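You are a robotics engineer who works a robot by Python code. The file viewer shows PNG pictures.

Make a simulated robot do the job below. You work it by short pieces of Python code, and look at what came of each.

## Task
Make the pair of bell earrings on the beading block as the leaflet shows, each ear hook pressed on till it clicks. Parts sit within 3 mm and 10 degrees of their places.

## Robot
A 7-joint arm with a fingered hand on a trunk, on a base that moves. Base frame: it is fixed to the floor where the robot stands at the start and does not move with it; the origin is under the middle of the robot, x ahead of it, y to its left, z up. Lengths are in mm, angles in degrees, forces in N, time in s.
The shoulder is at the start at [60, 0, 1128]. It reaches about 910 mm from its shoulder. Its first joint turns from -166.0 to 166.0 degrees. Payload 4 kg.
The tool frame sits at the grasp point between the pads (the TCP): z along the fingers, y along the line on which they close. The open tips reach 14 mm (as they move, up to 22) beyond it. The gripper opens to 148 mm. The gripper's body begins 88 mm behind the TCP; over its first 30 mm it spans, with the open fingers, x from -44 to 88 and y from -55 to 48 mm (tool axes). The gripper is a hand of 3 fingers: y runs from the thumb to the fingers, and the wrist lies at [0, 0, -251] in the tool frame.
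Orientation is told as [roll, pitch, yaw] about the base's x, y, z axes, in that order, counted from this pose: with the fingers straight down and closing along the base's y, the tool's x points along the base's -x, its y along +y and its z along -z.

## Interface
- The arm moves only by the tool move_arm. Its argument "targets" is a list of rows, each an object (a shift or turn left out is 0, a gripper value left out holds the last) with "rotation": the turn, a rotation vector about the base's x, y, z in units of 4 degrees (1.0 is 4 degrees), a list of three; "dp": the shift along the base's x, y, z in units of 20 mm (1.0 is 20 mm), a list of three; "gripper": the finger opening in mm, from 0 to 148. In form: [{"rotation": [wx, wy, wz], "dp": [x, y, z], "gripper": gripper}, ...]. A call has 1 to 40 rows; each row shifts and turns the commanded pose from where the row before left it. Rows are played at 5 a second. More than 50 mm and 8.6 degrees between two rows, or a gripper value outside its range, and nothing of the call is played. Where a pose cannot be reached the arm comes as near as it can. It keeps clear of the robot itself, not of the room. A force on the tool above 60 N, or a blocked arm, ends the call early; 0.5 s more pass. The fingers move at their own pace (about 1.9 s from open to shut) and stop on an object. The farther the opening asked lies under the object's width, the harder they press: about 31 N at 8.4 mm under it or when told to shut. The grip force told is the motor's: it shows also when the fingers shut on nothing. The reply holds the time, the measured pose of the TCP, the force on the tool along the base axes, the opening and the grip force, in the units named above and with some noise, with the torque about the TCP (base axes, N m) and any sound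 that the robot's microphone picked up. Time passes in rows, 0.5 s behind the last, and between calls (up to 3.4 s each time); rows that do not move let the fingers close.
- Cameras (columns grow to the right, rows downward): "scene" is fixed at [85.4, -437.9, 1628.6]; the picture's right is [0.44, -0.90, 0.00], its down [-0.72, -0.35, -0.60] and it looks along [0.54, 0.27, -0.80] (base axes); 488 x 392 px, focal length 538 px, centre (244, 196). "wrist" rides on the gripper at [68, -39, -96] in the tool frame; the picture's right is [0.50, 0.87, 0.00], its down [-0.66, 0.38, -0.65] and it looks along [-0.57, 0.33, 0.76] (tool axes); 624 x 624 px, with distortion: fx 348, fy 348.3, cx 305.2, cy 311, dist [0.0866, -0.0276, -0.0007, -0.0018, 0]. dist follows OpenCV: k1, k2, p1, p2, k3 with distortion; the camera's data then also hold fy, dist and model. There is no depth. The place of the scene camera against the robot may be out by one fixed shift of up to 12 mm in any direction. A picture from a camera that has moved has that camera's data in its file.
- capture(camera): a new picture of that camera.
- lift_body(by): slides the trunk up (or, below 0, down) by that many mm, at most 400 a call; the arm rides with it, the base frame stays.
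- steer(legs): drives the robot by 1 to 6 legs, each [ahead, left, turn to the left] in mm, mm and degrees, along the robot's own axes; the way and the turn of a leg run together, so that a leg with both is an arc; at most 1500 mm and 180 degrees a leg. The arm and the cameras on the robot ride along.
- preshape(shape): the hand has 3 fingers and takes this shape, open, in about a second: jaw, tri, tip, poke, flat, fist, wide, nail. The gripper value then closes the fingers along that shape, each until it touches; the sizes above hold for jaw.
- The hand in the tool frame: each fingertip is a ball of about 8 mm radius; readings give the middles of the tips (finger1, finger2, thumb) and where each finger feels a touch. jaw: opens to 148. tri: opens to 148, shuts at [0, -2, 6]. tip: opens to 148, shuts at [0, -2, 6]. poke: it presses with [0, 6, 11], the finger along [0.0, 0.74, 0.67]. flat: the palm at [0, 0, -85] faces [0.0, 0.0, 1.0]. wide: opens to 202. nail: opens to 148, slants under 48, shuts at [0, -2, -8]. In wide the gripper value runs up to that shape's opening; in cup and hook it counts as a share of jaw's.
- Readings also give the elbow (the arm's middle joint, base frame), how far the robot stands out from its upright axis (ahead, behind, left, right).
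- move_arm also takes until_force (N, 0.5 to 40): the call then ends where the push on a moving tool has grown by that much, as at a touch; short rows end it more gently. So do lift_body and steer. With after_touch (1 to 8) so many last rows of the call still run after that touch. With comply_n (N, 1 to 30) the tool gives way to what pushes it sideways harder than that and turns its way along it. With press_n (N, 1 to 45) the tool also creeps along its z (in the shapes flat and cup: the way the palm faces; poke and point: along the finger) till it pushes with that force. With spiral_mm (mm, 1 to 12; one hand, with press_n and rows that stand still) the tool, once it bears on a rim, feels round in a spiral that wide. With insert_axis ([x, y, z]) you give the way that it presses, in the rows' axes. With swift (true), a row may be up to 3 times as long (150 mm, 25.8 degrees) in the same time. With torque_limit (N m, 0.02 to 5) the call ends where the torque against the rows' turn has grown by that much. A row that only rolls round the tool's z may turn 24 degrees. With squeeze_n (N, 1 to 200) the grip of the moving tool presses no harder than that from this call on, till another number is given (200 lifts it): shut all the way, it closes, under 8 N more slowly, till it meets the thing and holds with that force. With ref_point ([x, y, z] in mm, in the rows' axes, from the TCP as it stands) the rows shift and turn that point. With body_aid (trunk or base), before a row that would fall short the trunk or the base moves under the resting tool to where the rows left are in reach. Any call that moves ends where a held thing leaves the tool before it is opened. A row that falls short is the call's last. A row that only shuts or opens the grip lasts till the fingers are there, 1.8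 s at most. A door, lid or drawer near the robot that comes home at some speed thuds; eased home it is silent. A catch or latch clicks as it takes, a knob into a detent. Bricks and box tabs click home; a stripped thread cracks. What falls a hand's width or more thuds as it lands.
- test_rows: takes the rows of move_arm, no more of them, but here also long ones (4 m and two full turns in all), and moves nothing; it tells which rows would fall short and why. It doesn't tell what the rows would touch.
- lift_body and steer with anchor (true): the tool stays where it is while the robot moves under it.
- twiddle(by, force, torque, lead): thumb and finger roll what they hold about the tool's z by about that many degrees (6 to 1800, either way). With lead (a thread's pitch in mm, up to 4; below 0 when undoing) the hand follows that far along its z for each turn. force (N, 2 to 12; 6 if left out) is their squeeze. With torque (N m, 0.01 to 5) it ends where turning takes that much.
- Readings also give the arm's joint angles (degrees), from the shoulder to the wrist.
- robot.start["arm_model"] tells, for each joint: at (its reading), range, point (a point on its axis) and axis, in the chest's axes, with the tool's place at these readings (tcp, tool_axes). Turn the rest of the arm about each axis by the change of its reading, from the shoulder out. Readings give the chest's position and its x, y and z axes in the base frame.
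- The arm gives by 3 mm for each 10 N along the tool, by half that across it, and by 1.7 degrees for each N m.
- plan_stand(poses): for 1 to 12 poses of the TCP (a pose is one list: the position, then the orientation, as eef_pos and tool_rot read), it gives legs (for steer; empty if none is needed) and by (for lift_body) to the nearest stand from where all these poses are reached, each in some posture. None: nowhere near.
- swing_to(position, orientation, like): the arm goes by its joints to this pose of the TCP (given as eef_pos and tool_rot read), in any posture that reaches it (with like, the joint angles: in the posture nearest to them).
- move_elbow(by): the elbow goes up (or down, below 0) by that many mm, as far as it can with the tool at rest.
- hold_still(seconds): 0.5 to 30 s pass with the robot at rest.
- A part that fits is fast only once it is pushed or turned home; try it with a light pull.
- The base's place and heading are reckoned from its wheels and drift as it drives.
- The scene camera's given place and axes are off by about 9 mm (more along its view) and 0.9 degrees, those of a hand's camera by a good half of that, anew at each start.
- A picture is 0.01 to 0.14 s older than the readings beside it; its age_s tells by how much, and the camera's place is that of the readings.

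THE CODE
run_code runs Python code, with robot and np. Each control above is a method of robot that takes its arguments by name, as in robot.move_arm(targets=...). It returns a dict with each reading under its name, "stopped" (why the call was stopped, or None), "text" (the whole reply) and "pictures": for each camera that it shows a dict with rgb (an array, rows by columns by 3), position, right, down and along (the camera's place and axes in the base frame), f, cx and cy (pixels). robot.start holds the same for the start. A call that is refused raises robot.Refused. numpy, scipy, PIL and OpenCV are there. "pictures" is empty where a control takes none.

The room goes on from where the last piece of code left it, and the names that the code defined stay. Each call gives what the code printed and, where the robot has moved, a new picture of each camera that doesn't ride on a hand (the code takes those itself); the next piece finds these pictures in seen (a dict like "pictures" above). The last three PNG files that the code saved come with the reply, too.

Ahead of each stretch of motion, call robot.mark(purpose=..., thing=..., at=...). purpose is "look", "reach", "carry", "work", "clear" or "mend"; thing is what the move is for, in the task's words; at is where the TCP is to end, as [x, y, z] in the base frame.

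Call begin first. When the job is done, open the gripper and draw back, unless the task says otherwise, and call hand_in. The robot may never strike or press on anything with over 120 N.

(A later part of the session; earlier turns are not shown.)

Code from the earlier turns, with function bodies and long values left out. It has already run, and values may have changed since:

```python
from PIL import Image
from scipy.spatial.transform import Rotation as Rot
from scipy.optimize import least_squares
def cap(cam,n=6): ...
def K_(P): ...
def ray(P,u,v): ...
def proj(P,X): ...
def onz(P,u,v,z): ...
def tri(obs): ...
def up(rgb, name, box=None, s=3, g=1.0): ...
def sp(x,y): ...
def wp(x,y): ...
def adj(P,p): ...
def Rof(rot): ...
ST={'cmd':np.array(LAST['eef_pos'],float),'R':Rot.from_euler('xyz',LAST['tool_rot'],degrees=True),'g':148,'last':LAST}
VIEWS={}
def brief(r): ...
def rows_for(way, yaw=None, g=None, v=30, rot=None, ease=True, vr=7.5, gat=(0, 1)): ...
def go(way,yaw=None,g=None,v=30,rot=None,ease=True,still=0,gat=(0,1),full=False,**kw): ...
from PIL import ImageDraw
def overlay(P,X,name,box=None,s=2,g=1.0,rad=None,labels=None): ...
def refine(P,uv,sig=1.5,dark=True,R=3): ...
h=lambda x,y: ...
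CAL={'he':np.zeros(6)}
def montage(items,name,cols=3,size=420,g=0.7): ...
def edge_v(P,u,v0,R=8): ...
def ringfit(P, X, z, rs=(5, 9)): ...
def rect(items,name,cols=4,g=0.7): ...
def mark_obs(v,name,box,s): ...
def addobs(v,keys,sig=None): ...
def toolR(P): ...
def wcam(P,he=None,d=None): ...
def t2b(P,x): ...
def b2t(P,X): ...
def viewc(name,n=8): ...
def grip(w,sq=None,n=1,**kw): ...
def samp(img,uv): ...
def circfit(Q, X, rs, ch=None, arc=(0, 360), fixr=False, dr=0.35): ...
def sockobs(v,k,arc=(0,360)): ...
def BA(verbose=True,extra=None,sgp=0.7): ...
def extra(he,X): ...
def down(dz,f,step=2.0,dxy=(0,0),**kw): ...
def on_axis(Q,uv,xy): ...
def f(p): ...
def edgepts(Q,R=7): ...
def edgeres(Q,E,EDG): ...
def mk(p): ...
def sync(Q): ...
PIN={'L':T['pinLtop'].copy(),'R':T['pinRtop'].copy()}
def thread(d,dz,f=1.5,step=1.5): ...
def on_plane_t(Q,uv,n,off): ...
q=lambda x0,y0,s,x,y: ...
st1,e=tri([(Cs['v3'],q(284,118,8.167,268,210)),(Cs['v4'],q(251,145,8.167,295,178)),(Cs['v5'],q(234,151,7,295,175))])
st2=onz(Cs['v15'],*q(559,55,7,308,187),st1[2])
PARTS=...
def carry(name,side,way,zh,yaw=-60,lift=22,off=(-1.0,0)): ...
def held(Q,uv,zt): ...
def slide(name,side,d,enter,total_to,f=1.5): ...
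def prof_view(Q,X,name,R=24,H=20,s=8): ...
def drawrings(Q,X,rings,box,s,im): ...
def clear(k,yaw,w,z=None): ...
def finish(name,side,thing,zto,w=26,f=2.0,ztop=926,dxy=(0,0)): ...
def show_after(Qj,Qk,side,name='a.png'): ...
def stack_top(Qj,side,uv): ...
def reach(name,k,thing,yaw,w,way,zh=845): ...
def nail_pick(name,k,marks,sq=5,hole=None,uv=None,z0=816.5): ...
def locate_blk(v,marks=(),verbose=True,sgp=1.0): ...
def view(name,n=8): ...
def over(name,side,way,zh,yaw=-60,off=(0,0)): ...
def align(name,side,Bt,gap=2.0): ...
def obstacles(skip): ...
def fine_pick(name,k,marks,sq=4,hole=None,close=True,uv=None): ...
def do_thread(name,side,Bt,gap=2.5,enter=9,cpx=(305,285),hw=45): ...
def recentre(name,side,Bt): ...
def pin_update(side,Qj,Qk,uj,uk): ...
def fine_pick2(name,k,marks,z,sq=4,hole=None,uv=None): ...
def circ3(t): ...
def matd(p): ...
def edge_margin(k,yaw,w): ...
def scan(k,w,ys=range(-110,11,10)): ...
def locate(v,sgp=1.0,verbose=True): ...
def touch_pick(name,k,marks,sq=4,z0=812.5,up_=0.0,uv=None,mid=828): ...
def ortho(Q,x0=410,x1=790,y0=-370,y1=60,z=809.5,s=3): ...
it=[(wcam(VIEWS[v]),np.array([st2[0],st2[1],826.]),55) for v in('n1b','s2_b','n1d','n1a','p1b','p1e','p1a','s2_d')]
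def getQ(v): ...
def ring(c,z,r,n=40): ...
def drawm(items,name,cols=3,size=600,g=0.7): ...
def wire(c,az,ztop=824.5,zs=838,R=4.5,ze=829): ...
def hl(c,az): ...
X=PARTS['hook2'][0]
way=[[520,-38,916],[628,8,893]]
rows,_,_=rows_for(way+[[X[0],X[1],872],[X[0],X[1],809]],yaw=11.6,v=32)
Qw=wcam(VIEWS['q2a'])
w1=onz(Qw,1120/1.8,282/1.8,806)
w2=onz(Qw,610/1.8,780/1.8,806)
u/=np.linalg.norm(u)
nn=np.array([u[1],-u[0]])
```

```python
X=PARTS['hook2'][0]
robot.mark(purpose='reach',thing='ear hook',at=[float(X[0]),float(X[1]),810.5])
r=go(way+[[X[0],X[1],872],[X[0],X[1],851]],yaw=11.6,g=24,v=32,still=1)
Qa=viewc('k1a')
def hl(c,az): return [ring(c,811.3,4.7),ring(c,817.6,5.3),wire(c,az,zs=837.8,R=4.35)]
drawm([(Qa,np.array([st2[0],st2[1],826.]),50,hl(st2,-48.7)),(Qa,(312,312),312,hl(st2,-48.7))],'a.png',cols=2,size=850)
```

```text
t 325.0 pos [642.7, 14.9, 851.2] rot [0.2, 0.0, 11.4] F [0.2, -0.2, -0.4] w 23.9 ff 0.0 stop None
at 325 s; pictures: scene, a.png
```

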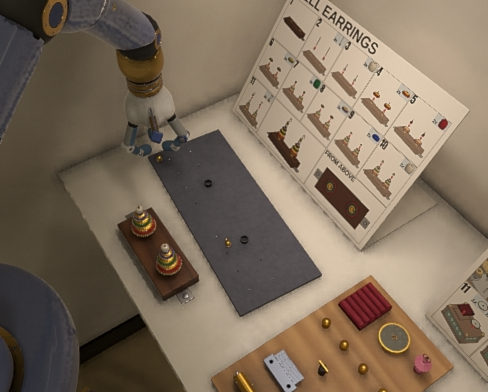

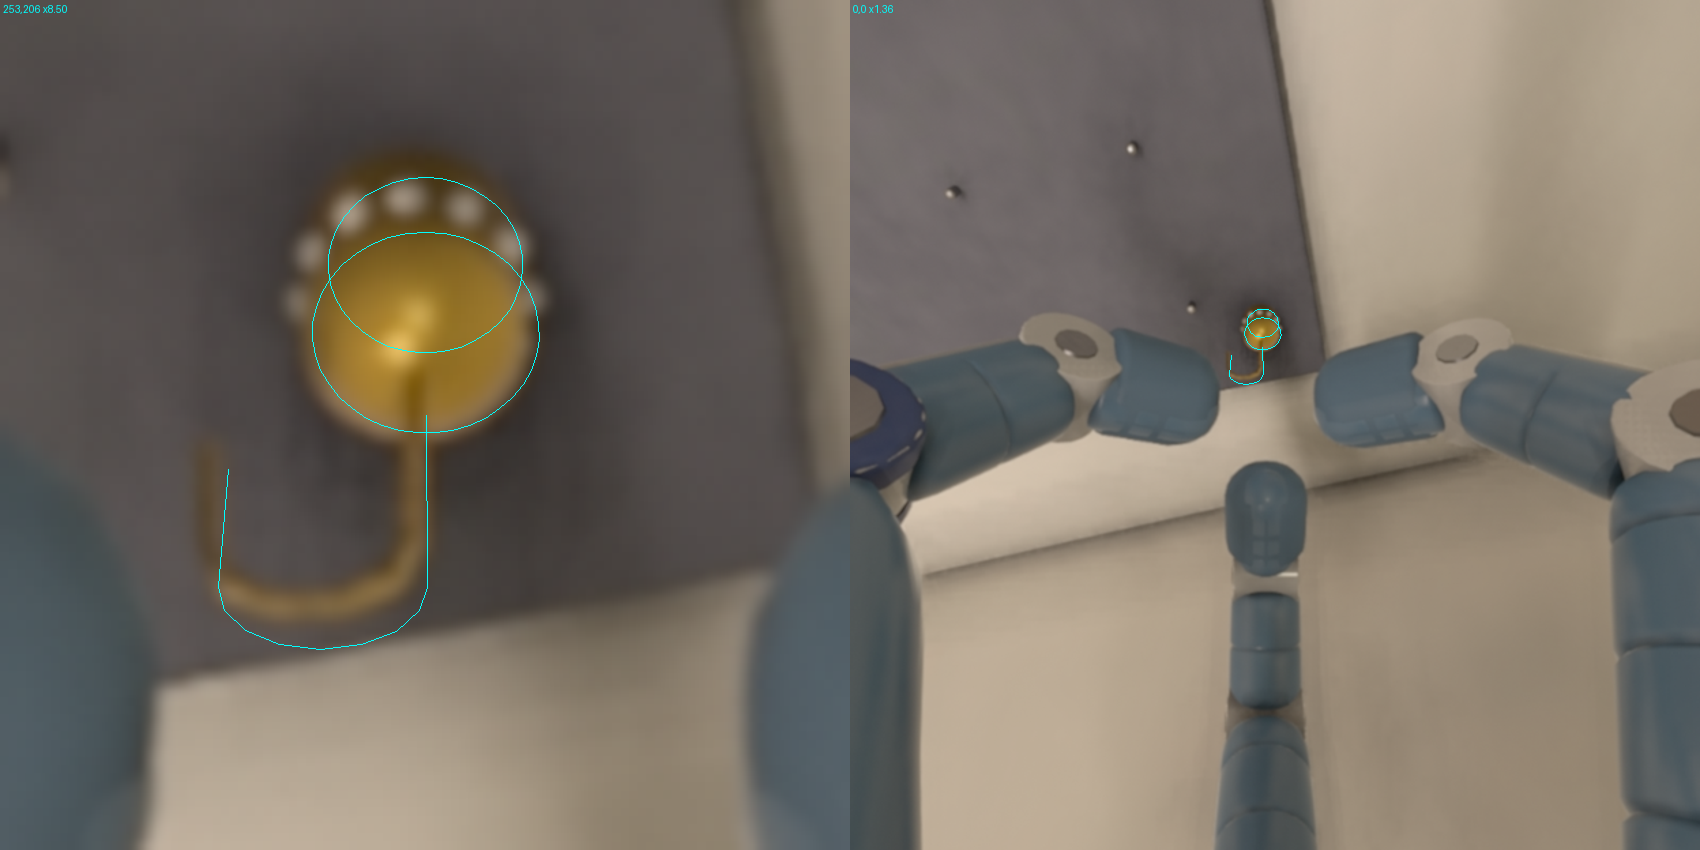

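```python
from scipy import ndimage as ndi
from scipy.optimize import minimize
def wire2(az,shape,n=6):
    # local frame: origin at top of body, z up
    hs,R,re,he_=shape
    u=np.array([np.cos(np.radians(az)),np.sin(np.radians(az)),0]);Z=np.array([0,0,1.])
    pts=[Z*h_ for h_ in np.linspace(3,hs,8)]+[u*R*(1-np.cos(t))+Z*(hs+R*np.sin(t)) for t in np.linspace(0,np.pi,11)[1:]]
    a=pts[-1];b=u*re+Z*he_
    return np.array(pts+[a+(b-a)*t for t in np.linspace(0,0.9,7)[1:]])
def gold(Q,s=0.8):
    a=Q['rgb'].astype(float);g=(a[...,0]+a[...,1]-2*a[...,2])/(a.sum(2)+30)
    return ndi.gaussian_filter(g,s)
def samp(G,uv): return ndi.map_coordinates(G,[uv[:,1],uv[:,0]],order=3,mode='nearest',prefilter=False)
vs=[('v5',st1),('r1a',st1),('p2b',st1),('b1b',st1),('v7',st1),('n1d',st2),('n1a',st2),('k1a',st2)]
QS={v:getQ(v) for v,_ in vs};GS={v:gold(QS[v]) for v,_ in vs}
def cost(p):
    shape=p[:4];az={0:p[4],1:p[5]};c=0
    for i,(v,s) in enumerate(vs):
        X=wire2(az[0 if s is st1 else 1],shape)+s+[p[6+2*i],p[7+2*i],0]
        c-=np.clip(samp(GS[v],proj(QS[v],X)),-1,0.35).mean()
    return c
p0=np.array([13.3,4.2,9,4.5,-171.5,-48.7]+[0,0]*len(vs));X=onz(Qa,301.1,249.6,824.53);p0[-2:]=(X-st2)[:2];print(X)
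o=minimize(cost,p0,method='Powell',options={'xtol':1e-2,'ftol':1e-5,'direc':np.diag([.3,.2,.3,.3,2,2]+[.2]*(2*len(vs)))});print(np.round(o.x,2),o.fun,cost(p0))
HSH=o.x[:4];p=o.x
drawm([(QS[v],np.array([s[0],s[1],830.]),45,[wire2(p[4] if s is st1 else p[5],HSH)+s+[p[6+2*i],p[7+2*i],0]]) for i,(v,s) in enumerate(vs)],'a.png',cols=4,size=450)
```

```text
[642.08  12.92 824.53]
[  12.17    4.06    8.57    8.69 -172.02  -49.32    0.07   -0.12   -0.08   -0.39   -1.14   -0.22   -0.77   -0.18    0.69   -0.69    0.31   -0.05    0.54
   -0.37   -0.31   -1.27] -2.684174506743206 -2.440411671046089
at 325 s; pictures: a.png
```

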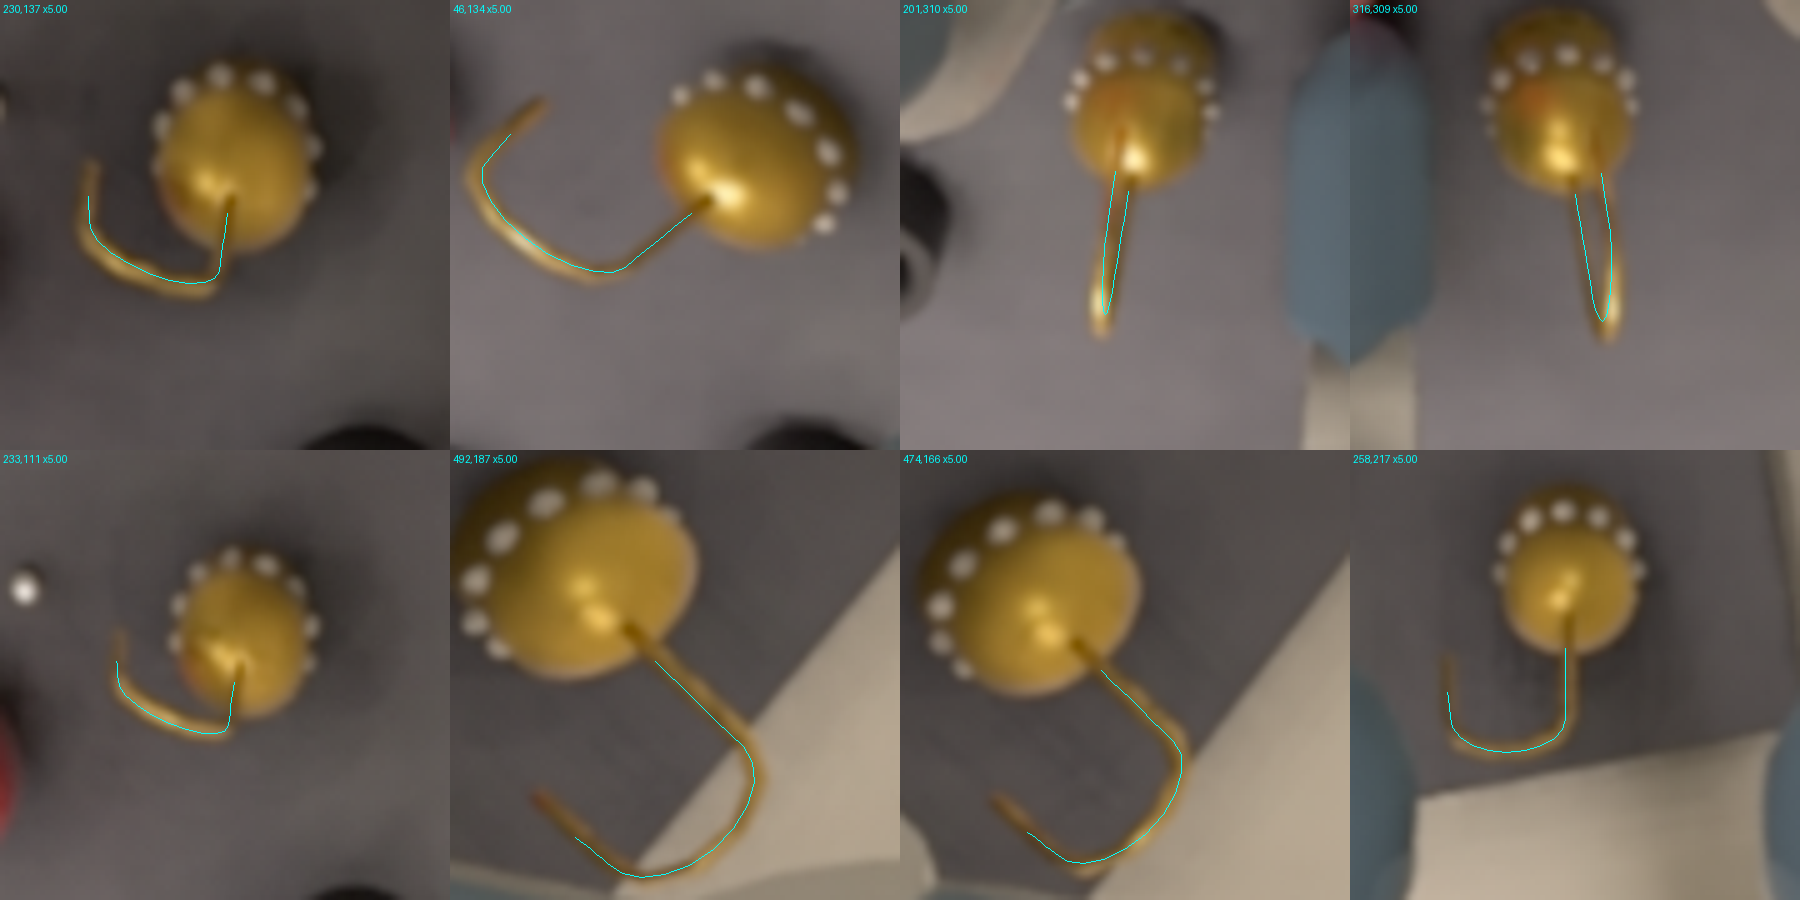

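```python
HSH=np.array([13.2,4.1,9.0,4.5])
sync(Qa);X=np.array([642.35,13.1,824.53])
r=go([[X[0],X[1],846],[X[0],X[1],810.3]],v=11,still=1);print(r['fingertips'],r.get('touch'))
Qb=viewc('k1b')
def hl(c,az,dz=0): return [ring(c,811.3+dz,4.7),ring(c,817.6+dz,5.3),wire2(az,HSH)+[c[0],c[1],824.53+dz]]
drawm([(Qb,(305,330),65,hl(X,-49.3))],'a.png',cols=1,size=850)
```

```text
t 326.3 pos [642.4, 12.6, 811.6] rot [0.2, 0.0, 11.3] F [-0.3, -0.7, 0.8] w 23.9 ff 0.0 stop None
[[17.0, 10.0, -9.2], [-17.3, 10.0, -8.6], [0.3, -20.1, -8.8]] None
at 326 s; pictures: scene, a.png
```

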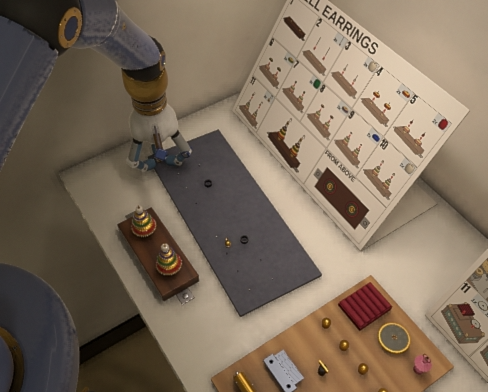

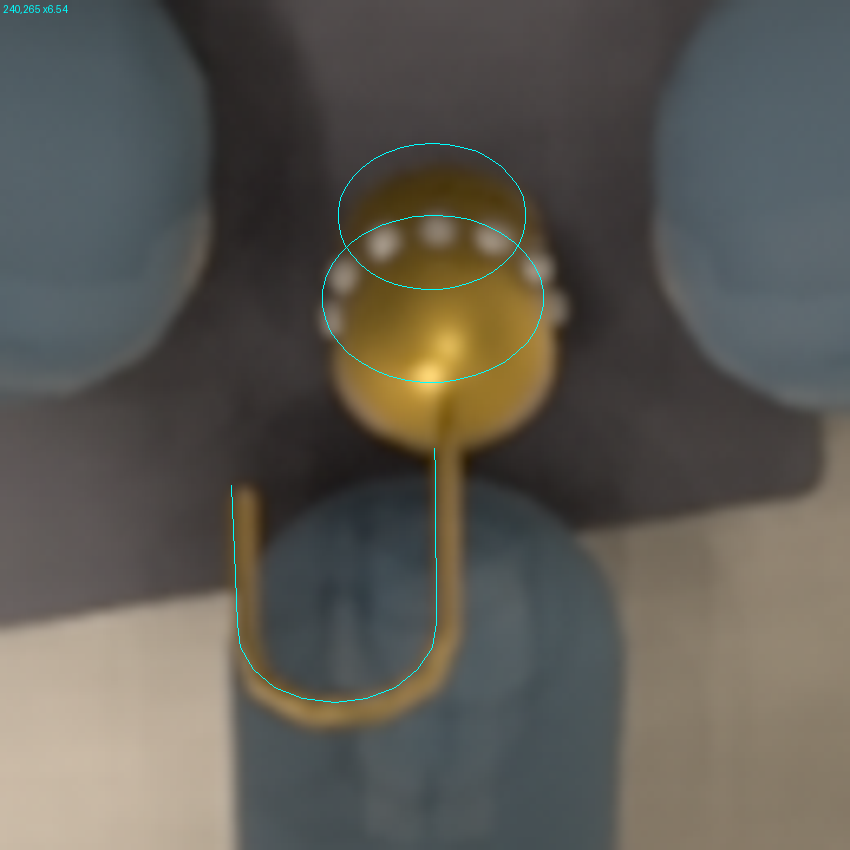

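```python
r=grip(0,6,3);Qc=viewc('k1c')
montage([(Qb,(305,330),65),(Qc,(305,330),65)],'a.png',cols=2,size=780)
```

```text
t 327.9 pos [642.3, 12.6, 811.5] rot [0.2, 0.0, 11.3] F [0.4, -0.4, -0.4] w 7.5 ff 5.6 stop None [[9.1, 5.2, -9.3], [-9.1, 4.6, -8.9], [0.3, -11.5, -8.7]] ['touch: [[3.8, 3.2, -6.4], [-3.4, 3.0, -5.3], [-0.3, -4.6, -7.5]]']
at 328 s; pictures: scene, a.png
```

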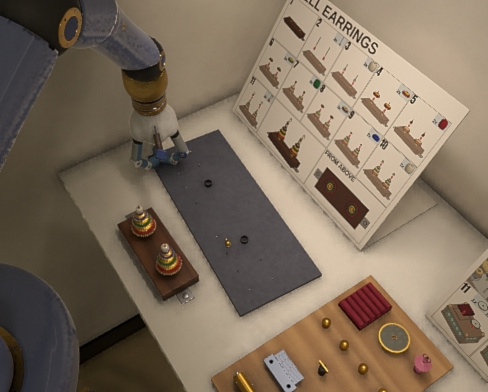

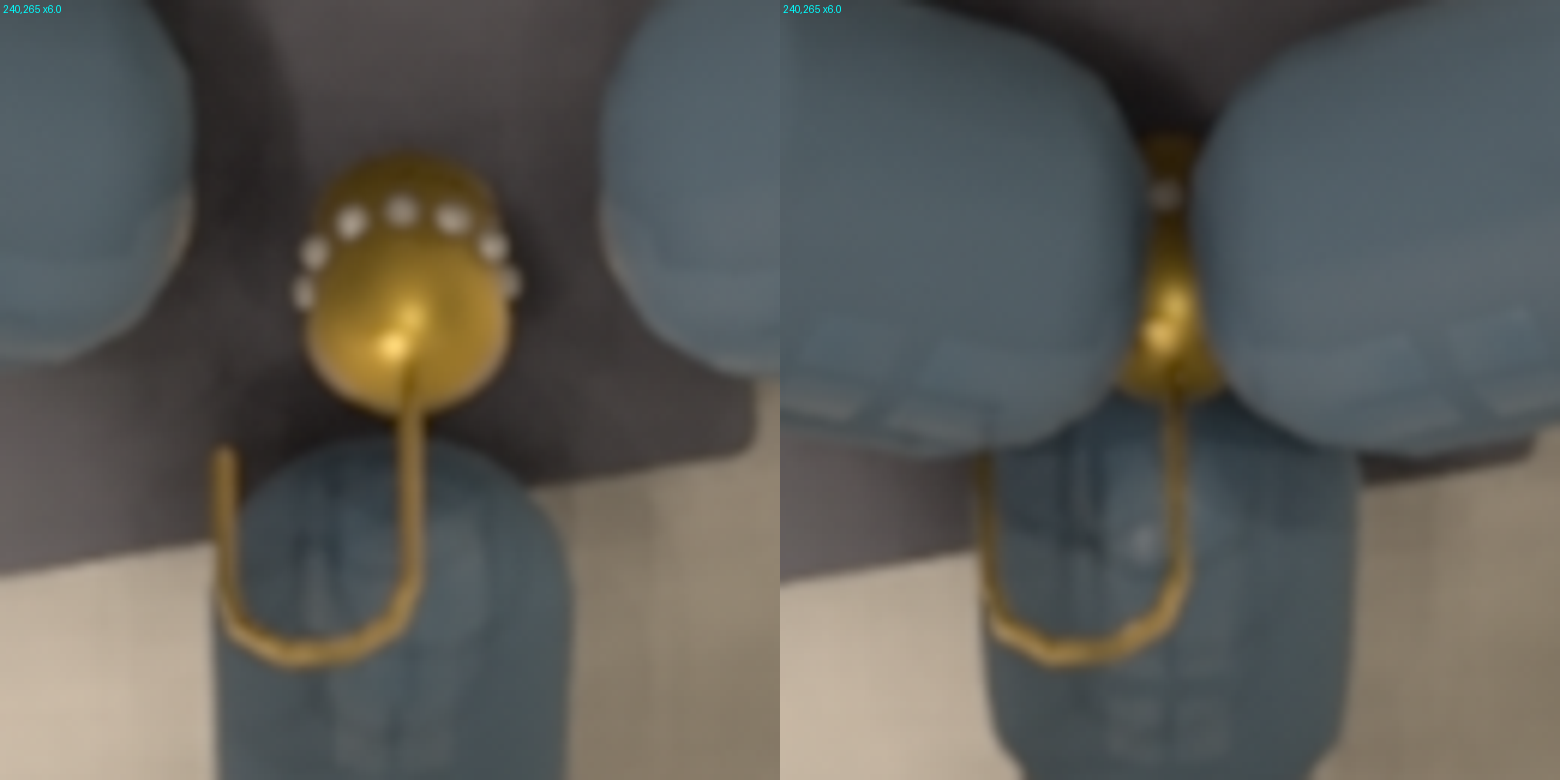

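```python
robot.mark(purpose='carry',thing='ear hook',at=[float(PIN['L'][0]),float(PIN['L'][1]),896])
c=ST['cmd'].copy()
r=go([[c[0],c[1],830]],v=8);print(r['fingertips'],r.get('touch'))
Qd=viewc('k1d')
montage([(Qc,(305,330),65),(Qd,(305,330),65)],'a.png',cols=2,size=780)
```

```text
t 329.0 pos [642.3, 12.2, 829.3] rot [0.2, 0.0, 11.3] F [-0.3, -0.1, 0.1] w 7.5 ff 6.0 stop None
[[9.1, 5.2, -9.3], [-9.1, 4.6, -8.9], [0.3, -11.5, -8.7]] [[4.4, 2.7, -6.2], [-4.0, 2.9, -5.8], [0.6, -4.9, -7.4]]
at 329 s; pictures: scene, a.png
```

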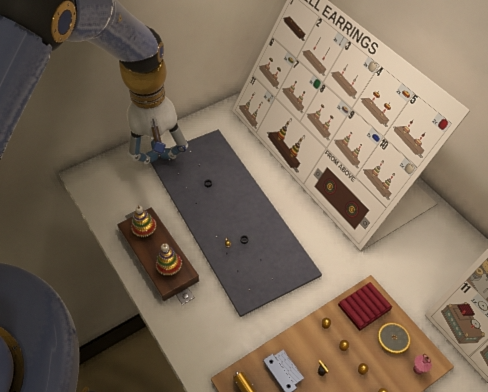

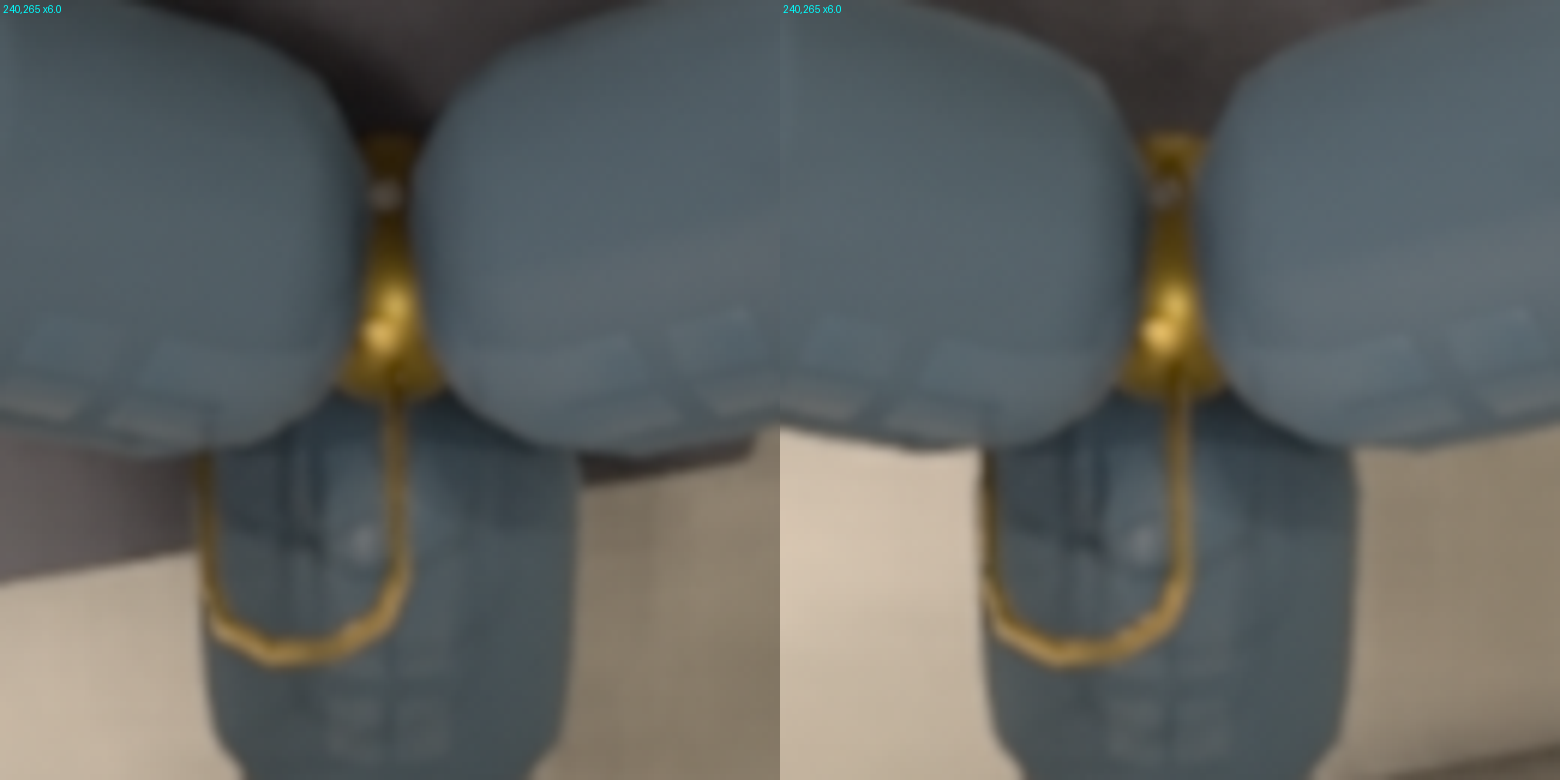

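```python
def toolcam(Q):
    # camera in the tool frame, as a 'world' with z up: X=(-xt, yt, -zt)
    F=np.diag([-1,1,-1.]);R=F@toolR(Q).T;C=dict(Q)
    C['position']=R@(Q['position']-Q['eef'])
    for k in('right','down','along'):C[k]=R@Q[k]
    return C
def ridge(Q,C,P3,rad=3.0):
    # refine points of the wire across its direction, by goldness centroid
    a=Q['rgb'].astype(float);G=ndi.gaussian_filter(a[...,0]-a[...,2],0.5)
    uv=proj(C,P3);t=np.gradient(uv,axis=0);t/=np.linalg.norm(t,axis=1)[:,None];n=np.c_[-t[:,1],t[:,0]];out=[]
    for p,nn in zip(uv,n):
        s=np.linspace(-rad-2,rad+2,41);v=samp(G,p+s[:,None]*nn);b=max(v[:4].mean(),v[-4:].mean());w=np.clip(v-b-0.25*(v.max()-b),0,None)
        out.append((p+nn*(w@s)/max(w.sum(),1e-6),nn,v.max()-b))
    return out
def hookpts(p,P):
    # p: x,y,z of the body's top, tilt about x and y (deg), az
    R=Rot.from_rotvec(np.radians([p[3],p[4],0]))*Rot.from_euler('z',p[5],degrees=True)
    return R.apply(P)+p[:3]
def fit_hook(Q,p0,pts=(),z_sig=0.3,shape=None,free_shape=False,tilt_sig=6,mask=None,C=None):
    C=C or toolcam(Q);sh=HSH.copy() if shape is None else np.array(shape,float);p=np.array(p0,float)
    for it in range(3):
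        W=wire2(0,sh);E=ridge(Q,C,hookpts(p,W));keep=[i for i,e in enumerate(E) if e[2]>8 and (mask is None or mask(i))]
        def f(q):
            s=sh+np.r_[q[6:8],q[8],0] if free_shape else sh
            uv=proj(C,hookpts(q,wire2(0,s)));r=[(uv[i]-E[i][0])@E[i][1]/0.3 for i in keep]
            for Pm,o_,ax,sg in pts:
                d=(proj(C,hookpts(q,np.array([Pm],float)))[0]-o_)/sg;r+=[d[k] for k in ax]
            r+=[(q[2]-p0[2])/z_sig,q[3]/tilt_sig,q[4]/tilt_sig]
            return np.array(r)
        o=least_squares(f,np.r_[p,0,0,0] if free_shape else p,loss='soft_l1');p=o.x[:6]
        if free_shape: sh=sh+np.r_[o.x[6:9],0]
    sd=np.sqrt(np.diag(np.linalg.inv(o.jac.T@o.jac)))
    print('pose',np.round(p,2),'sd',np.round(sd[:6],2),'shape',np.round(sh,2),'rms',np.round(np.sqrt(np.mean(o.fun**2)),2),len(keep))
    return p,sh,C
# standing hook (upright): calibrate the shape
def nearpt(az,r,z,azc=210):  # model point on the camera's side
    return [r*np.cos(np.radians(azc-az)),r*np.sin(np.radians(azc-az)),z]
az0=-49.3-11.3
pb,shb,Cb=fit_hook(Qb,[0,0,13.9,0,0,az0],pts=[([0,0,0],(307.3,325.3),(0,1),0.7)],free_shape=True,tilt_sig=0.1)
drawm([(Cb,(305,330),65,[hookpts(pb,wire2(0,shb)),hookpts(pb,ring([0,0],-13.2,4.7)),hookpts(pb,ring([0,0],-6.9,5.3))])],'a.png',cols=1,size=780)
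```

```text
pose [ -1.24   0.37  13.9   -0.     0.   -56.58] sd [0.34 0.21 0.3  0.1  0.1  1.72] shape [13.39  4.18  8.79  4.5 ] rms 0.56 24
at 329 s; pictures: a.png
```

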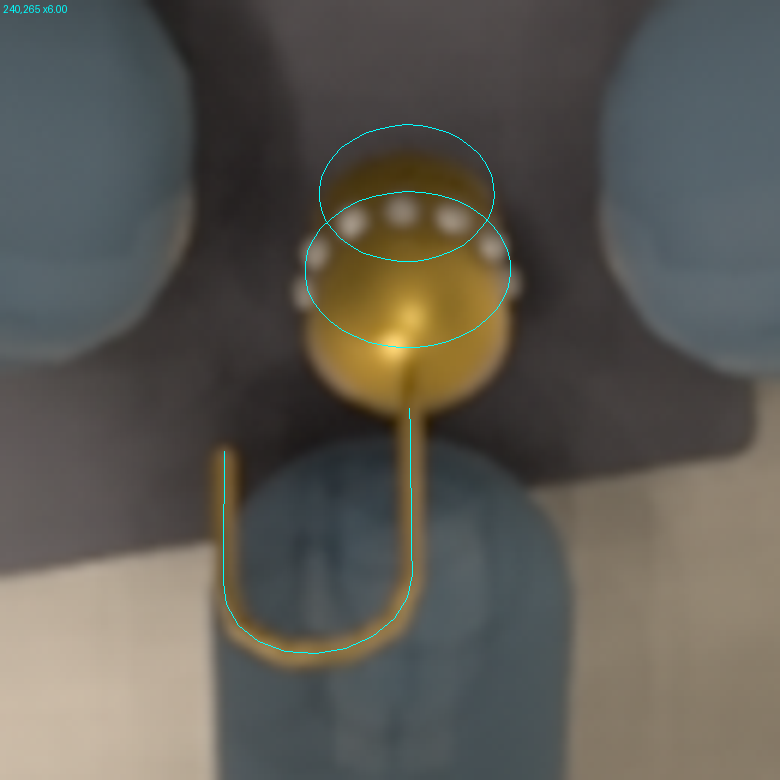

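```python
def bright(Q,uv,s=1.0):
    G=ndi.gaussian_filter(Q['rgb'][...,2].astype(float),s)
    o=minimize(lambda p:-ndi.map_coordinates(G,[[p[1]],[p[0]]],order=3)[0],uv,method='Nelder-Mead',options={'initial_simplex':np.array(uv)+np.array([[0,0],[.5,0],[0,.5]]),'xatol':.02})
    return o.x
pb_px=[bright(Qb,np.array([240+u/6-.5,265+v/6-.5])) for u,v in[(304,293),(315,253),(352,221),(401,210),(452,218),(492,244),(512,283)]];print(np.round(pb_px,1))
def f(q):
    X=np.array([[q[0]+q[2]*np.cos(np.radians(q[3]-q[4]*i)),q[1]+q[2]*np.sin(np.radians(q[3]-q[4]*i)),7.2] for i in range(7)])
    return (proj(Cb,X)-np.array(pb_px)).ravel()
o=least_squares(f,[0,0,5.3,304,30]);print(o.x,np.round(o.fun,2))
o=least_squares(lambda q:f(np.r_[q,30]),[0,0,5.3,304]);print(o.x,np.round(o.fun,2));RR=o.x[2]
def pearlpt(k): return [RR*np.cos(np.radians(-30*k)),RR*np.sin(np.radians(-30*k)),-6.7]
ptsb=[(pearlpt(k),pb_px[k],(0,1),0.3) for k in range(7)]
pb,shb,Cb=fit_hook(Qb,[0,0,13.9,0,0,-56],pts=ptsb,free_shape=True,tilt_sig=0.2,z_sig=0.05)
def hm(p,sh): return [hookpts(p,wire2(0,sh)),hookpts(p,ring([0,0],-13.0,4.7)),hookpts(p,ring([0,0],-6.7,RR))]
fp=bright(Qd,np.array([303.5,296.5]));print(fp)
pd_,_,Cd=fit_hook(Qd,pb,pts=[(pearlpt(3),fp,(0,1),0.3)],shape=shb,z_sig=0.2)
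drawm([(Cb,(305,330),65,hm(pb,shb)),(Cd,(305,330),65,hm(pd_,shb))],'a.png',cols=2,size=780)
```

```text
[[290.2 313.7]
 [292.  306.9]
 [298.1 301.8]
 [306.5 299.8]
 [314.9 301.2]
 [321.6 305.8]
 [323.9 311.9]]
[ -0.29   0.83   5.23 302.6   29.8 ] [ 0.12 -0.29  0.03  0.04 -0.21  0.13 -0.17  0.05  0.22 -0.01 -0.07 -0.07  0.09  0.14]
[ -0.32   0.81   5.21 303.21] [ 0.18 -0.25  0.02  0.05 -0.24  0.1  -0.18 -0.    0.24 -0.04 -0.06 -0.06  0.04  0.19]
pose [ -0.36   0.87  13.9   -0.17  -0.08 -56.54] sd [0.06 0.04 0.05 0.21 0.21 0.61] shape [12.48  4.25  8.84  4.5 ] rms 0.6 24
[209.34 295.75]
pose [ -1.35  -0.67  13.96  -3.15   1.27 -47.96] sd [0.19 0.2  0.2  0.6  1.1  3.7 ] shape [12.48  4.25  8.84  4.5 ] rms 63.26 18
at 329 s; pictures: a.png
```

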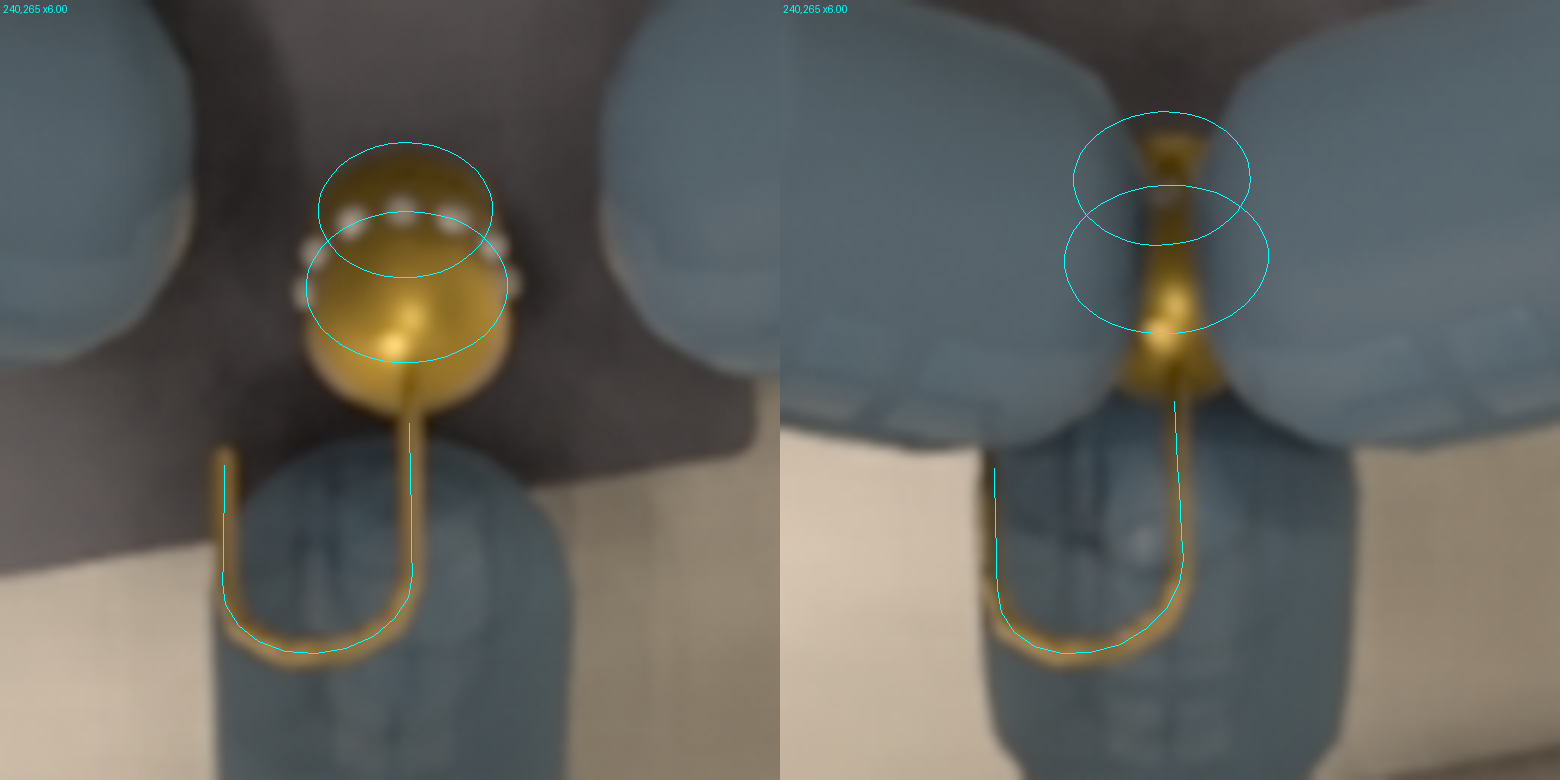

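```python
ZB=-12.4
def hm(p,sh): return [hookpts(p,wire2(0,sh)),hookpts(p,ring([0,0],ZB,4.7)),hookpts(p,ring([0,0],-6.7,RR))]
def botpt(az): return nearpt(az,4.7,ZB)
print(proj(Cb,hookpts(pb,np.array([botpt(-56.5)]))))
pd_,_,Cd=fit_hook(Qd,pb,pts=[(pearlpt(3),(303.6,296.6),(0,1),0.3),(botpt(-56.5),(305,286.7),(1,),0.6)],shape=shb,z_sig=0.2,mask=lambda i:i<19)
print('bottom centre',hookpts(pd_,np.array([[0,0,ZB]])))
drawm([(Cb,(305,330),65,hm(pb,shb)),(Cd,(305,330),65,hm(pd_,shb))],'a.png',cols=2,size=780)
```

```text
[[307.25 289.46]]
pose [ -0.96  -0.19  13.93  -2.11   2.14 -54.59] sd [0.19 0.13 0.19 0.45 0.6  1.27] shape [12.48  4.25  8.84  4.5 ] rms 0.53 17
bottom centre [[-1.42 -0.65  1.55]]
at 329 s; pictures: a.png
```

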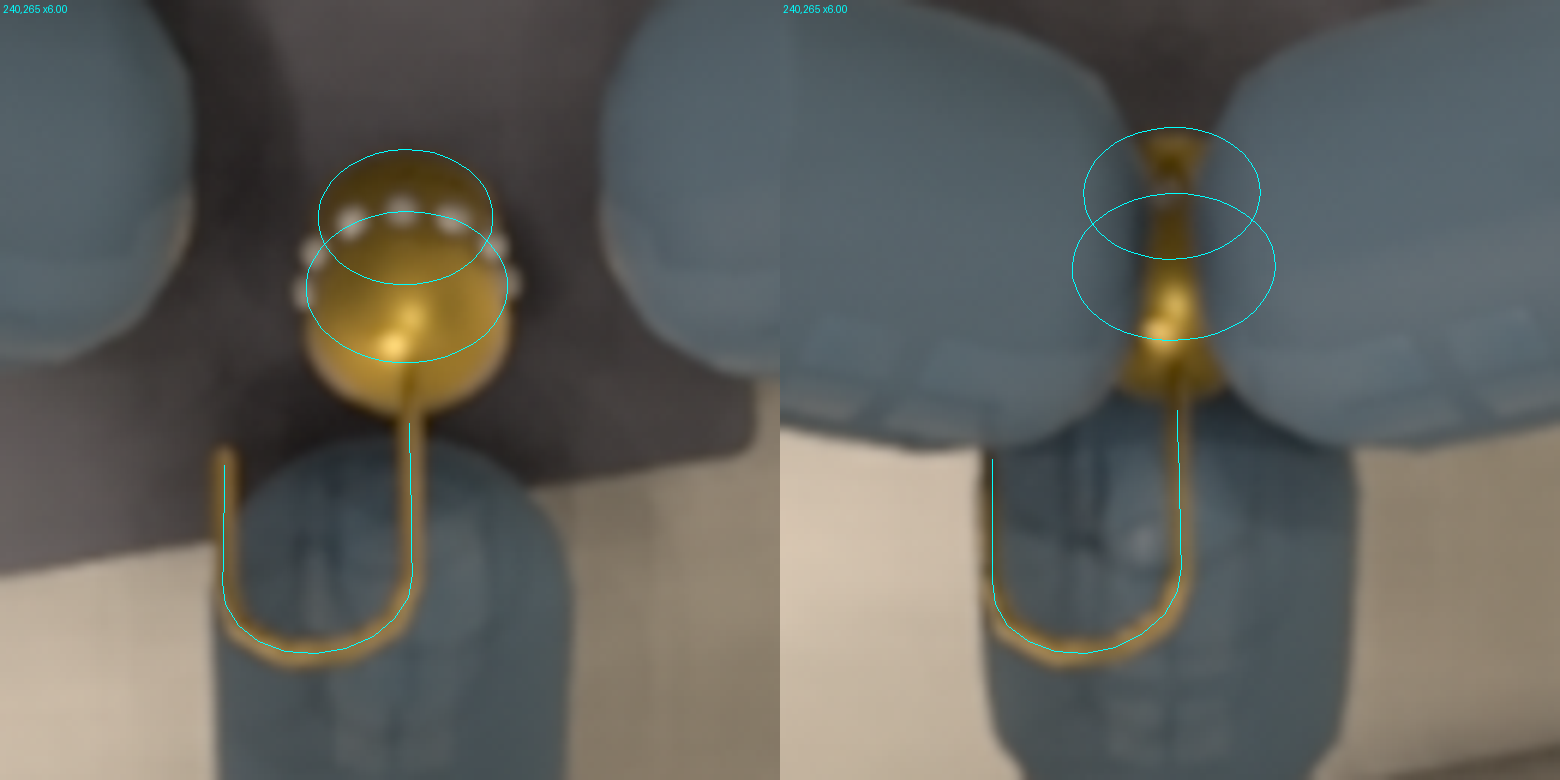

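```python
PARTS.pop('hook2');HS=shb.copy()
p=PIN['L'][:2];w=np.array([555,-24.]);u=(w-p)/np.linalg.norm(w-p)
r=go([[c[0]-6,c[1]-3,862],[615,1,892],[555,-24,912],[*(p+u*12),910.5],[*p,907.5]],rot=[2.0,-2.0,-65.3],v=28,still=1);print(r['fingertips'],r.get('touch'))
view('k1f');Q=locate_blk('k1f');sync(Q);print('pin in tool',b2t(Q,PIN['L']),proj(Q,PIN['L']))
montage([(Qd,(305,320),65),(Q,(305,320),65),(Q,(305,275),110)],'a.png',cols=3,size=600)
```

```text
t 332.2 pos [483.1, -56.1, 907.4] rot [2.1, -1.9, -65.3] F [0.0, 0.2, -0.2] w 7.5 ff 5.8 stop None
[[9.1, 5.2, -9.3], [-9.1, 4.6, -8.9], [0.3, -11.5, -8.7]] [[4.2, 3.2, -5.0], [-3.8, 3.0, -6.4], [-0.8, -5.0, -6.2]]
k1f blk true [483.11 -55.59 906.35] -cmd [ 0.39 -0.53 -1.15] n {'far': 31, 'left': 25, 'near': 64, 'right': 8} med 0.18
pin in tool [ 0.79 -0.29  4.6 ] [[304.74 287.15]]
at 332 s; pictures: scene, a.png
```

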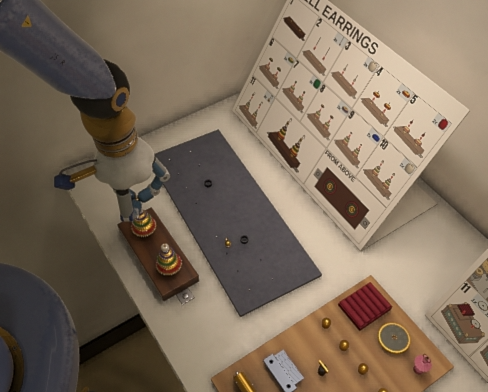

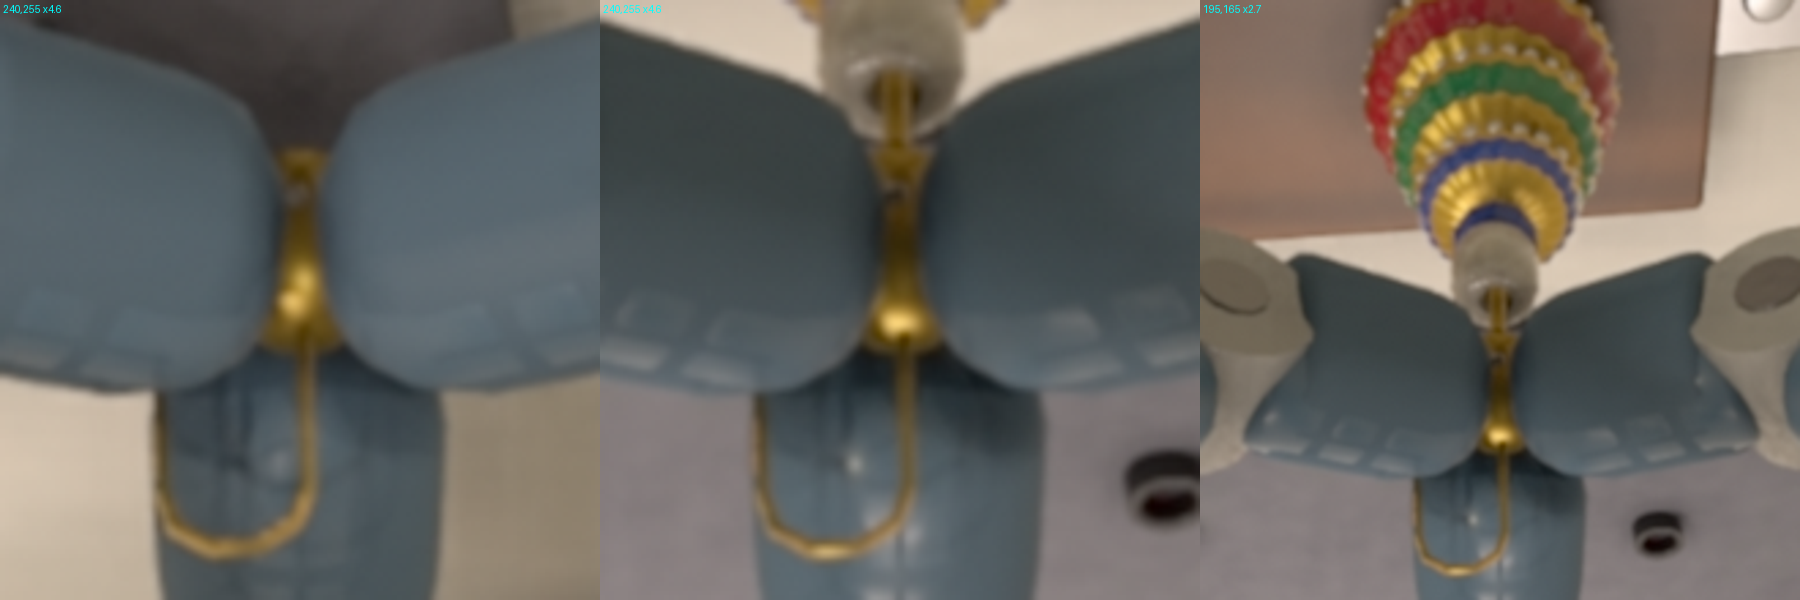

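```python
Bt=np.array([0.6,-0.3,-0.3]);d=PIN['L']-t2b(Q,Bt);print(d)
r=thread(d[:2],12.5,2.0,1.25);print(r['text'])
view('k1h');VIEWS['k1h'].pop('cmd');Qh=locate_blk('k1h');print('pin in tool',b2t(Qh,PIN['L']),ST['cmd'])
montage([(Q,(305,320),65),(Qh,(305,320),65),(Qh,(305,275),110)],'a.png',cols=3,size=600)
```

```text
[ 0.16  0.11 -4.9 ]
t 334.5 pos [484.2, -55.1, 895.7] rot [2.0, -1.9, -65.2] F [-0.2, 0.4, 2.6] w 7.7 ff 6.2 stop None [[9.1, 5.2, -9.3], [-9.1, 4.6, -8.9], [0.3, -11.5, -8.7]] [[3.7, 2.0, -6.0], [-4.0, 3.4, -5.9], [0.0, -4.6, -6.0]] []
t: 334.5
eef_pos: [484.2, -55.1, 895.7]
tool_rot: [2.0, -1.9, -65.2]
contact_force: [-0.2, 0.4, 2.6]
wrist_torque: [-0.02, -0.02, 0.0]
gripper_width: 7.7
finger_force: 6.2
shape: nail
fingertips: [[9.1, 5.2, -9.3], [-9.1, 4.6, -8.9], [0.3, -11.5, -8.7]]
touch: [[3.7, 2.0, -6.0], [-4.0, 3.4, -5.9], [0.0, -4.6, -6.0]]
joint angles: [-4.3, 24.4, -7.0, 129.5, 5.2, 23.7, -31.6]
elbow: [294.6, -30.6, 1417.0]
joints allow a turn about the tool's z of: [260.0, -210.0]
trunk travel left (down, up): [-563.0, 27.0]
robot x, y, heading: [66.2, -36.3, -0.1]
stands out: [475.0, 334.0, 325.0, 317.0]
chest position: [65.2, -39.3, 1129.4]
chest axes: [[1.0, -0.0014, 0.0], [0.0014, 1.0, -0.0001], [0.0, 0.0001, 1.0]]
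k1h blk true [483.54 -55.29 895.43] -cmd None n {'far': 10, 'left': 25, 'near': 61, 'right': 4} med 0.20
pin in tool [ 0.36 -0.44 -6.32] [483.26 -55.48 893.85]
at 334 s; pictures: scene, a.png
```

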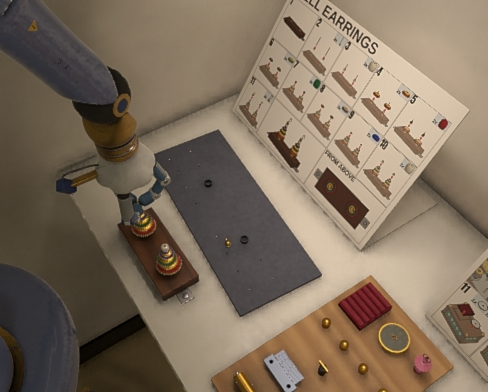

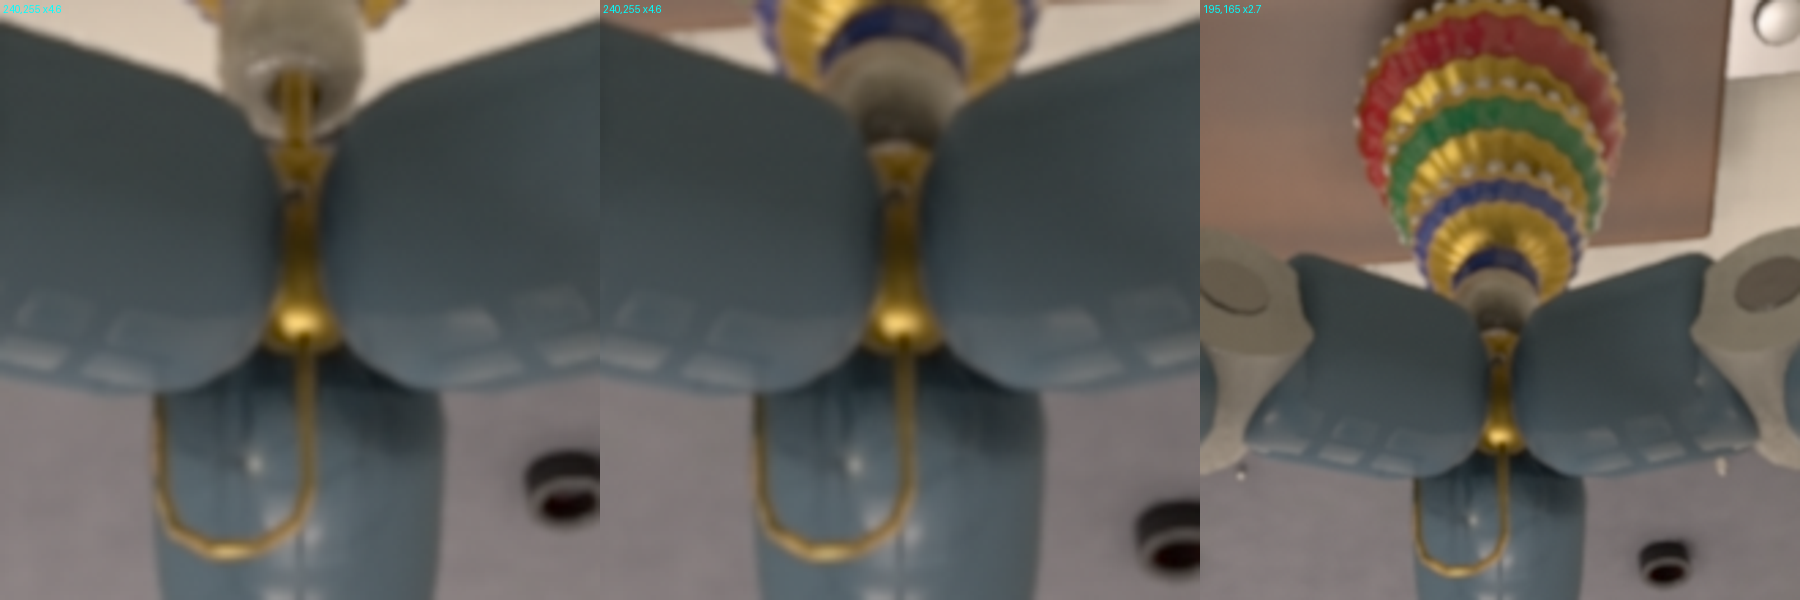

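```python
robot.mark(purpose='work',thing='ear hook',at=[float(PIN['L'][0]),float(PIN['L'][1]),894])
rows=[{'dp':[0,0,-0.5/20],'gripper':0} for _ in range(6)]
r=robot.move_arm(targets=rows,until_force=9,squeeze_n=10);ST['last']=r
ST['cmd']=ST['cmd']+[0,0,-3]
print(r['text'])
view('k1p');VIEWS['k1p'].pop('cmd');Qp=locate_blk('k1p');print('pin in tool',b2t(Qp,PIN['L']),ST['cmd'])
montage([(Qh,(305,320),65),(Qp,(305,320),65),(Qp,(305,275),110)],'a.png',cols=3,size=600)
```

```text
t: 335.9
eef_pos: [483.0, -54.3, 894.6]
tool_rot: [2.0, -1.9, -65.3]
contact_force: [0.1, 0.5, 7.6]
wrist_torque: [0.0, 0.01, 0.01]
gripper_width: 7.8
finger_force: 9.5
shape: nail
fingertips: [[9.1, 5.2, -9.3], [-8.5, 5.0, -10.3], [0.1, -10.8, -9.1]]
touch: [[3.7, 2.3, -3.5], [-4.0, 3.1, -4.9], [0.3, -5.1, -4.4]]
joint angles: [-4.2, 24.7, -6.9, 129.5, 5.3, 23.4, -31.7]
elbow: [300.8, -31.1, 1417.1]
joints allow a turn about the tool's z of: [260.0, -210.0]
trunk travel left (down, up): [-563.0, 27.0]
robot x, y, heading: [66.2, -36.3, -0.1]
stands out: [476.0, 334.0, 325.0, 317.0]
chest position: [64.8, -39.3, 1129.5]
chest axes: [[1.0, -0.0014, 0.0003], [0.0014, 1.0, -0.0001], [-0.0003, 0.0001, 1.0]]
heard: snap
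k1p blk true [483.6  -55.1  894.02] -cmd None n {'far': 9, 'left': 25, 'near': 61, 'right': 3} med 0.20
pin in tool [ 0.15 -0.52 -7.72] [483.26 -55.48 890.85]
at 336 s; pictures: scene, a.png
```

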